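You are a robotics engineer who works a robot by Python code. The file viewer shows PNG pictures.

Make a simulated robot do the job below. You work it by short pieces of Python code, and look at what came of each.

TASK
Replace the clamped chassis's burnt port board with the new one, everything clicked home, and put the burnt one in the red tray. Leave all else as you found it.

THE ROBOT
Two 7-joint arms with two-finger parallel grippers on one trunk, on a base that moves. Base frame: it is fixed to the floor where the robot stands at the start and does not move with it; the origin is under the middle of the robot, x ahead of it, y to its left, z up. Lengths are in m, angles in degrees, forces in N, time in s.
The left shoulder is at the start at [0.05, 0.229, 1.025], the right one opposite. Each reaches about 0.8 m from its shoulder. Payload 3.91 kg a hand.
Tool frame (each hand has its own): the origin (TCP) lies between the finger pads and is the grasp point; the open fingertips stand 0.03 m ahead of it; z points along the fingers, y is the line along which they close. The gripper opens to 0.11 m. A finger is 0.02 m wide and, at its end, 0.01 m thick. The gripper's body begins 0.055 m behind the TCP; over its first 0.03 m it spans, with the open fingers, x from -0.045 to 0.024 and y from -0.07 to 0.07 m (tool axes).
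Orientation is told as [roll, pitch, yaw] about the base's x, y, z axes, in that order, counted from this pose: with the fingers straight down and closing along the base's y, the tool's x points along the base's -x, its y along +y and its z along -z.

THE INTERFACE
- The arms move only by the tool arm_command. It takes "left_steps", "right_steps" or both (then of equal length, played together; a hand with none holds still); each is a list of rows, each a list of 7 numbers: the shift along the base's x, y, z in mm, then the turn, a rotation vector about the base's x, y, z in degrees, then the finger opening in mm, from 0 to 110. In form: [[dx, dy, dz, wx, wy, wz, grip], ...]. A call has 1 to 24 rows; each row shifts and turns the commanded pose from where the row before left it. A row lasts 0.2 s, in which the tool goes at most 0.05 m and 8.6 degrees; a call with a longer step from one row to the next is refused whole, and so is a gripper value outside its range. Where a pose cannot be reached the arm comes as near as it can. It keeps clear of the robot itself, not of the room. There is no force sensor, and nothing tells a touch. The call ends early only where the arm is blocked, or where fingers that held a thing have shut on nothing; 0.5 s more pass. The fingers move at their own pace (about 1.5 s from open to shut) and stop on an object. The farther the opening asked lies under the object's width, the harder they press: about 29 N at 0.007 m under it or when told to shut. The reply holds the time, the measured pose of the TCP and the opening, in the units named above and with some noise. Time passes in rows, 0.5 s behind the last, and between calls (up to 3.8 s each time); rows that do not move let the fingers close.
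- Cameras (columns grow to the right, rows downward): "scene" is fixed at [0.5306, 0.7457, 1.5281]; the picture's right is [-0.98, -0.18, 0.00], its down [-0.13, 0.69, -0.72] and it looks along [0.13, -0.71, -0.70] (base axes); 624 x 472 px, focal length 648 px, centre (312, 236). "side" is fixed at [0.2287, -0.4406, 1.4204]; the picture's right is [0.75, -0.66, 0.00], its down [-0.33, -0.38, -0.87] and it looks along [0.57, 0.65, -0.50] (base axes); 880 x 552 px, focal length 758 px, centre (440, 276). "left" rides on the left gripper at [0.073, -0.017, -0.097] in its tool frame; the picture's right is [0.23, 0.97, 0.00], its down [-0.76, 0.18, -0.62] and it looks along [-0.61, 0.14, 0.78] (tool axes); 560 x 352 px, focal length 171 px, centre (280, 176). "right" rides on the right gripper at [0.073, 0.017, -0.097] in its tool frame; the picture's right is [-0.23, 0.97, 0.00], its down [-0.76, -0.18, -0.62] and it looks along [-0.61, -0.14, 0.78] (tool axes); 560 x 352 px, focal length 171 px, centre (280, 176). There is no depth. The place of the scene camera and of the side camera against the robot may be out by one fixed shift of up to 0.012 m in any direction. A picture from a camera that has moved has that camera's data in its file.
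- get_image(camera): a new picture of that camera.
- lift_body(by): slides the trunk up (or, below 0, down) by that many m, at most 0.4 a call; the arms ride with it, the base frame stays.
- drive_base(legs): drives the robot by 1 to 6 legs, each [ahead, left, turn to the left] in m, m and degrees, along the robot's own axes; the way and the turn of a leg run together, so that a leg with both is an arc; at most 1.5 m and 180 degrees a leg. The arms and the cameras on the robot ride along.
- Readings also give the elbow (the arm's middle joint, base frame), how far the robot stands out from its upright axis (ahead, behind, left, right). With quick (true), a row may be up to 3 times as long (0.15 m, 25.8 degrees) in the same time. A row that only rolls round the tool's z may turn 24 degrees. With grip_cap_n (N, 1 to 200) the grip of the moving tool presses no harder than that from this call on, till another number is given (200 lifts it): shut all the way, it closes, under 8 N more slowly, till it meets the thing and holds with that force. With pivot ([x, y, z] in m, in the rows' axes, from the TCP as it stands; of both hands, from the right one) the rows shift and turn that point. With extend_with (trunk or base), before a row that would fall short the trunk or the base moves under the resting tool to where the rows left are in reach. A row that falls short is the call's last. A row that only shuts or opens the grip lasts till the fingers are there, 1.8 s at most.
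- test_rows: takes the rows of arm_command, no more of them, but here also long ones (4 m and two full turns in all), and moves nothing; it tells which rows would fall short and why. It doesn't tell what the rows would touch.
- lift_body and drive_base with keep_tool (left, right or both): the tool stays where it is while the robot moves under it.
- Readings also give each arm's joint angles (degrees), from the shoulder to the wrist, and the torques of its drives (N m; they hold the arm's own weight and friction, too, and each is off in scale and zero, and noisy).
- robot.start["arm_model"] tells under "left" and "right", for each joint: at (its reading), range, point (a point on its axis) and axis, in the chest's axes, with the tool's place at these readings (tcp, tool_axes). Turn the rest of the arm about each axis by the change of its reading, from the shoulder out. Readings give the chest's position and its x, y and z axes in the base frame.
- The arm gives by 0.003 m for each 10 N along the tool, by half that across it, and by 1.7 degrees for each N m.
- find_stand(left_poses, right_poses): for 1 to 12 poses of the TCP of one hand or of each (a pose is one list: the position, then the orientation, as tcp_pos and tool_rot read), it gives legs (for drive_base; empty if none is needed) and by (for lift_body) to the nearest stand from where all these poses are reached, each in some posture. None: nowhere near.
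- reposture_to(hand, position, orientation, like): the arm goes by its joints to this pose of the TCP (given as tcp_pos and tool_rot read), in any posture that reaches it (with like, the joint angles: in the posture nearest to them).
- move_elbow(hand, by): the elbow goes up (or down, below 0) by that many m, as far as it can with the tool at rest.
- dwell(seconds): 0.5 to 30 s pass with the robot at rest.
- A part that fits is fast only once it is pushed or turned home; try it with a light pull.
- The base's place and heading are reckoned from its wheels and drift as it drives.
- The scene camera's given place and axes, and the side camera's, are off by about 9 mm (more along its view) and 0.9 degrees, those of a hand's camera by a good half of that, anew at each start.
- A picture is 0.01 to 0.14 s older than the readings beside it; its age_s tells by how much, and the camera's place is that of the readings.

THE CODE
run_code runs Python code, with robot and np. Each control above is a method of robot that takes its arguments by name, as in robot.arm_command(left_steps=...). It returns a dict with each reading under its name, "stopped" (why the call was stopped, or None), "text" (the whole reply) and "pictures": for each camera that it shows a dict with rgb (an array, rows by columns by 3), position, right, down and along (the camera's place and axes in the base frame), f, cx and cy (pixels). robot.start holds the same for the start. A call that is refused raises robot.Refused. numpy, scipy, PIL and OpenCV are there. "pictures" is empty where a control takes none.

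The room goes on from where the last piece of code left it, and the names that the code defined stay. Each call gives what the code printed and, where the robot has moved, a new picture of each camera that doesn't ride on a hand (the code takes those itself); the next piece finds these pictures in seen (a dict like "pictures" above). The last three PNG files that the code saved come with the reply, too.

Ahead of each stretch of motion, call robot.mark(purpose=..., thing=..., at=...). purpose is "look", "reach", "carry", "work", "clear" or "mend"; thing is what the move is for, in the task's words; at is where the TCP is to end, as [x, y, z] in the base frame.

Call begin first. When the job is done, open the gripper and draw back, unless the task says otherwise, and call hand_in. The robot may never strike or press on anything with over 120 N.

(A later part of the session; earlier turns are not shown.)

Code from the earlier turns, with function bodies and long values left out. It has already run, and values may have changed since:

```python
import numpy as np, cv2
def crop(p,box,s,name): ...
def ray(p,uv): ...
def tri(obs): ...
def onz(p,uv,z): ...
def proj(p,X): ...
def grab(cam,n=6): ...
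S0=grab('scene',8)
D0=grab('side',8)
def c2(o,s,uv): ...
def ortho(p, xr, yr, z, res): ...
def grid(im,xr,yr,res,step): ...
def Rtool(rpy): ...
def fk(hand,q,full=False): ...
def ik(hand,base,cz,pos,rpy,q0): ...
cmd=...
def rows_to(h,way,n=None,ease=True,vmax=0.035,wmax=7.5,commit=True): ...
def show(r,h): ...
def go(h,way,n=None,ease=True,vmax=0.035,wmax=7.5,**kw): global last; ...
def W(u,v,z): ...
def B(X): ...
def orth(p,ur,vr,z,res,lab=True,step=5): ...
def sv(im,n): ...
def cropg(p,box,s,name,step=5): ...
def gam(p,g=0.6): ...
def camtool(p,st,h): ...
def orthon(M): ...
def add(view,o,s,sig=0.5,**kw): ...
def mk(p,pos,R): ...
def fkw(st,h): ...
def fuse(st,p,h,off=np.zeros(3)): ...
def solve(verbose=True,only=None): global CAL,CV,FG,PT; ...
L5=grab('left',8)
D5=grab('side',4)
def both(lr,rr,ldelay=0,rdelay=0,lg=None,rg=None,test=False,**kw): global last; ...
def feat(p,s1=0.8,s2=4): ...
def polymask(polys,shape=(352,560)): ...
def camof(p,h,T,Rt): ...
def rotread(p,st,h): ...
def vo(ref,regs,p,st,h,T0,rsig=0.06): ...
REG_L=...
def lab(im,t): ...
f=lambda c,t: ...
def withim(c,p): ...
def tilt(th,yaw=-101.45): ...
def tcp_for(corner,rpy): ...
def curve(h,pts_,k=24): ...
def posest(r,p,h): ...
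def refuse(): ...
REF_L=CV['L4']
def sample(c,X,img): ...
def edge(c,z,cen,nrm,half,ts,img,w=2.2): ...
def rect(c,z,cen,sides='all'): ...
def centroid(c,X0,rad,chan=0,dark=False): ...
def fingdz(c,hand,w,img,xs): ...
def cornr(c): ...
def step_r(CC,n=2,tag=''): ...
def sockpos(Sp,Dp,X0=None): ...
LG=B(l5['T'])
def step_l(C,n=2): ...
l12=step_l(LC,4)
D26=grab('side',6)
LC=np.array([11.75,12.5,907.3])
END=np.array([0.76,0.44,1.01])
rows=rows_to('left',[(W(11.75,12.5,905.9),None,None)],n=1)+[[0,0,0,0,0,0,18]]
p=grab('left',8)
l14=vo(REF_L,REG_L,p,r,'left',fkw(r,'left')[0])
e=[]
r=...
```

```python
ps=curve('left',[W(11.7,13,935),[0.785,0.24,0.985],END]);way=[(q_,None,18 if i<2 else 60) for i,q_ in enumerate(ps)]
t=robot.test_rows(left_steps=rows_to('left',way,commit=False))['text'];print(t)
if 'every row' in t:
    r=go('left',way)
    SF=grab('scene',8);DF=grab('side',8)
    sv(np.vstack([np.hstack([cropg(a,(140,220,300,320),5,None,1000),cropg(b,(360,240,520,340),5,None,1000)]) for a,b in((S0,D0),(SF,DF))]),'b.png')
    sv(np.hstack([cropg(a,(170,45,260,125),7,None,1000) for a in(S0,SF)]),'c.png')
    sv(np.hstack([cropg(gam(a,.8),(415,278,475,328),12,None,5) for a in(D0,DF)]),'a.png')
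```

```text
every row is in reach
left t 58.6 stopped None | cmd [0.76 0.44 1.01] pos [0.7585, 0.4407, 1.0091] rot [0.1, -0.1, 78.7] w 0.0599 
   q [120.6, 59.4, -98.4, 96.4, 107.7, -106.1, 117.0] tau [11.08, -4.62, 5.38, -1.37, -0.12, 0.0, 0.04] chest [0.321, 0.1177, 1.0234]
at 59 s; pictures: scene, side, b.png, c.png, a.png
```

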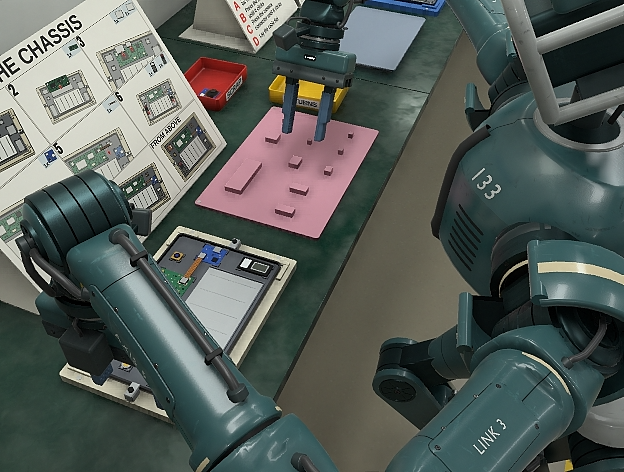

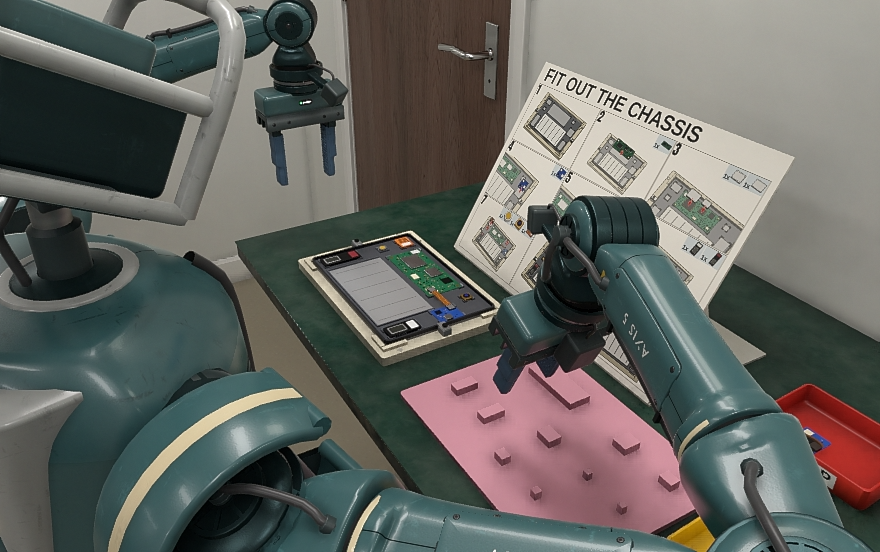

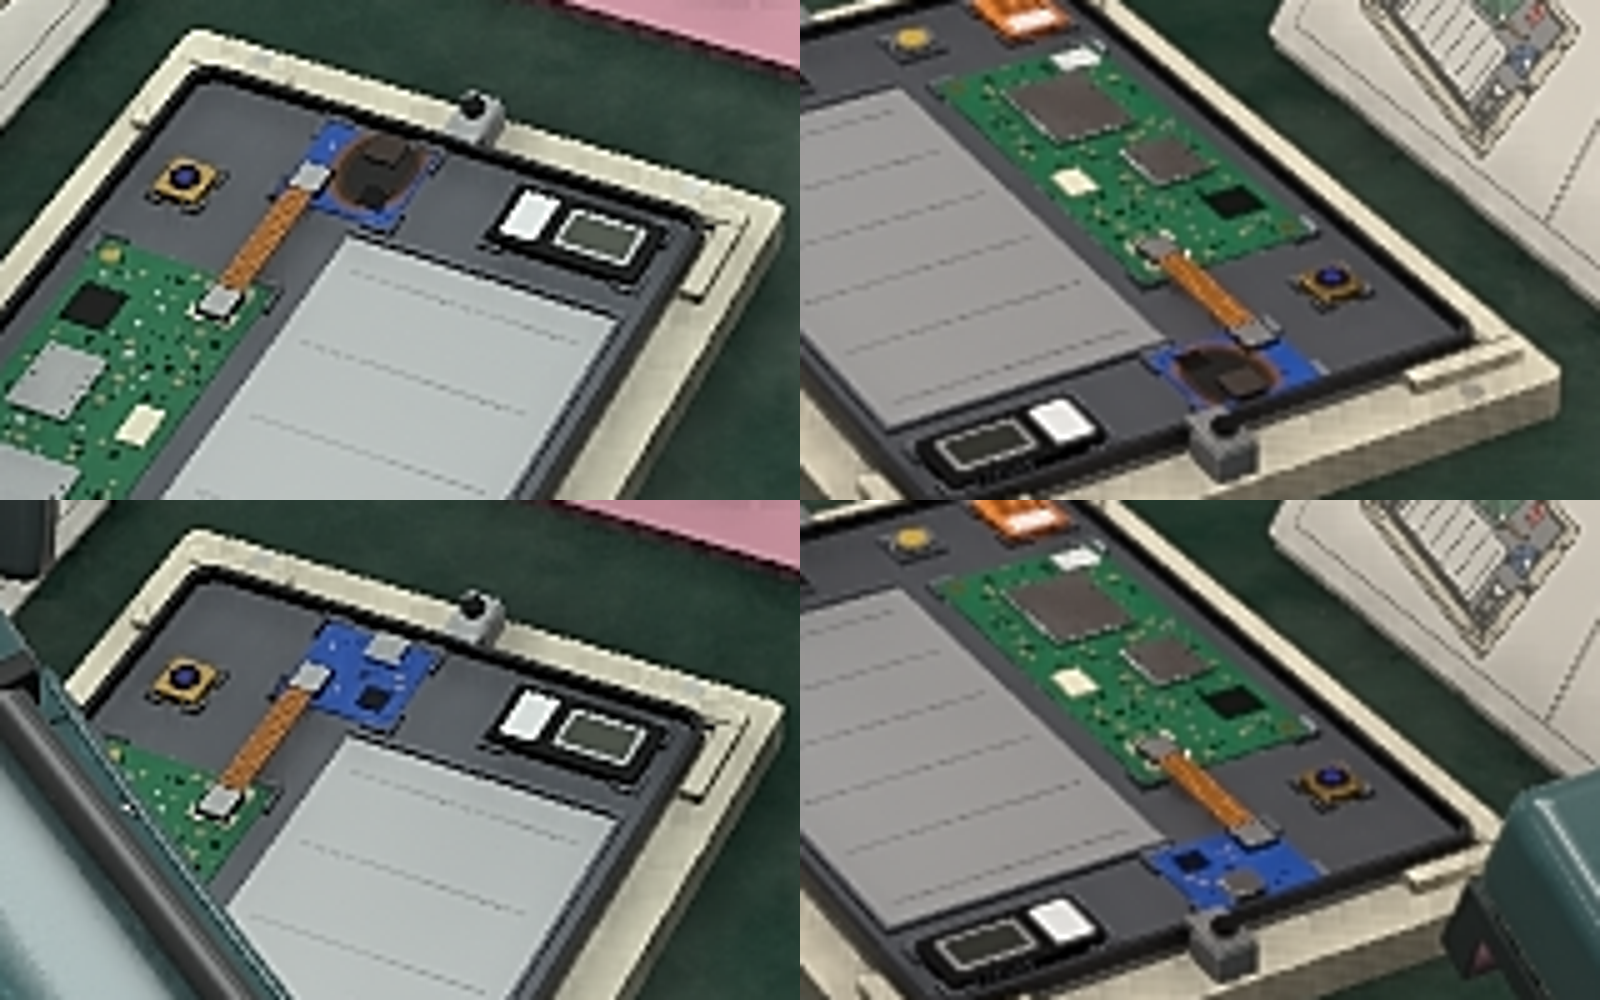

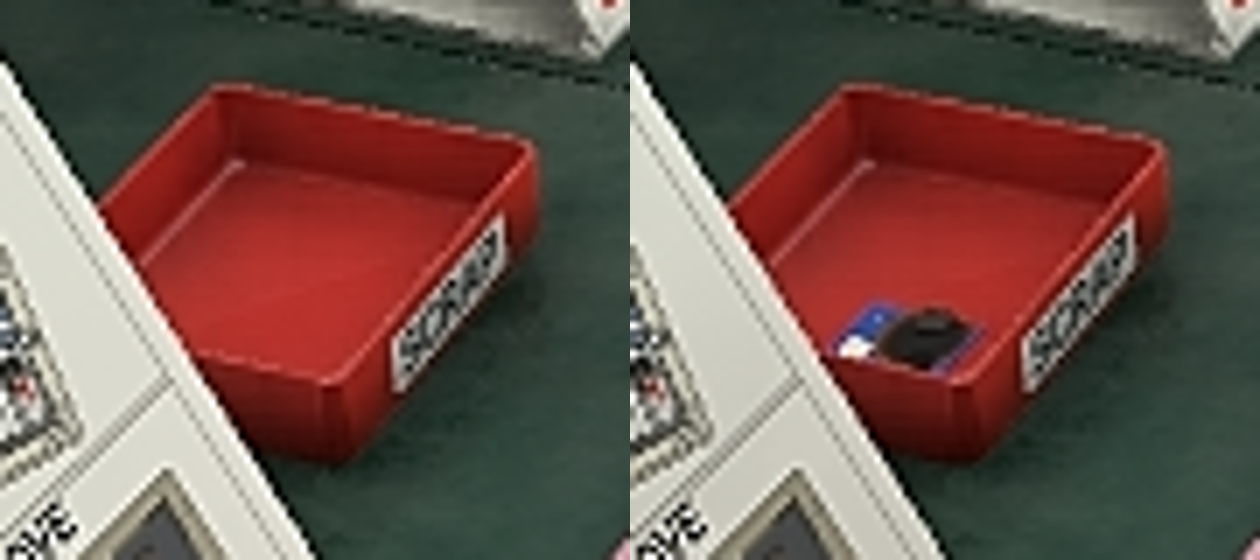

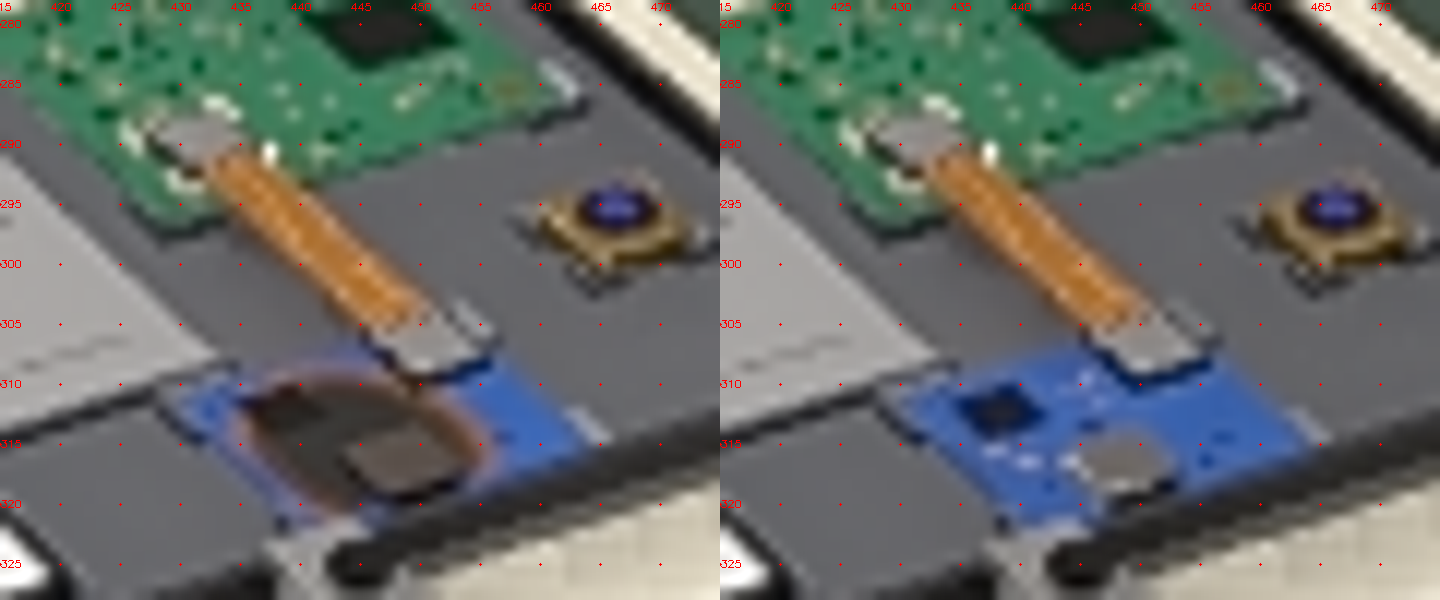

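Request:
hand_in()

```text
Handed in.
```

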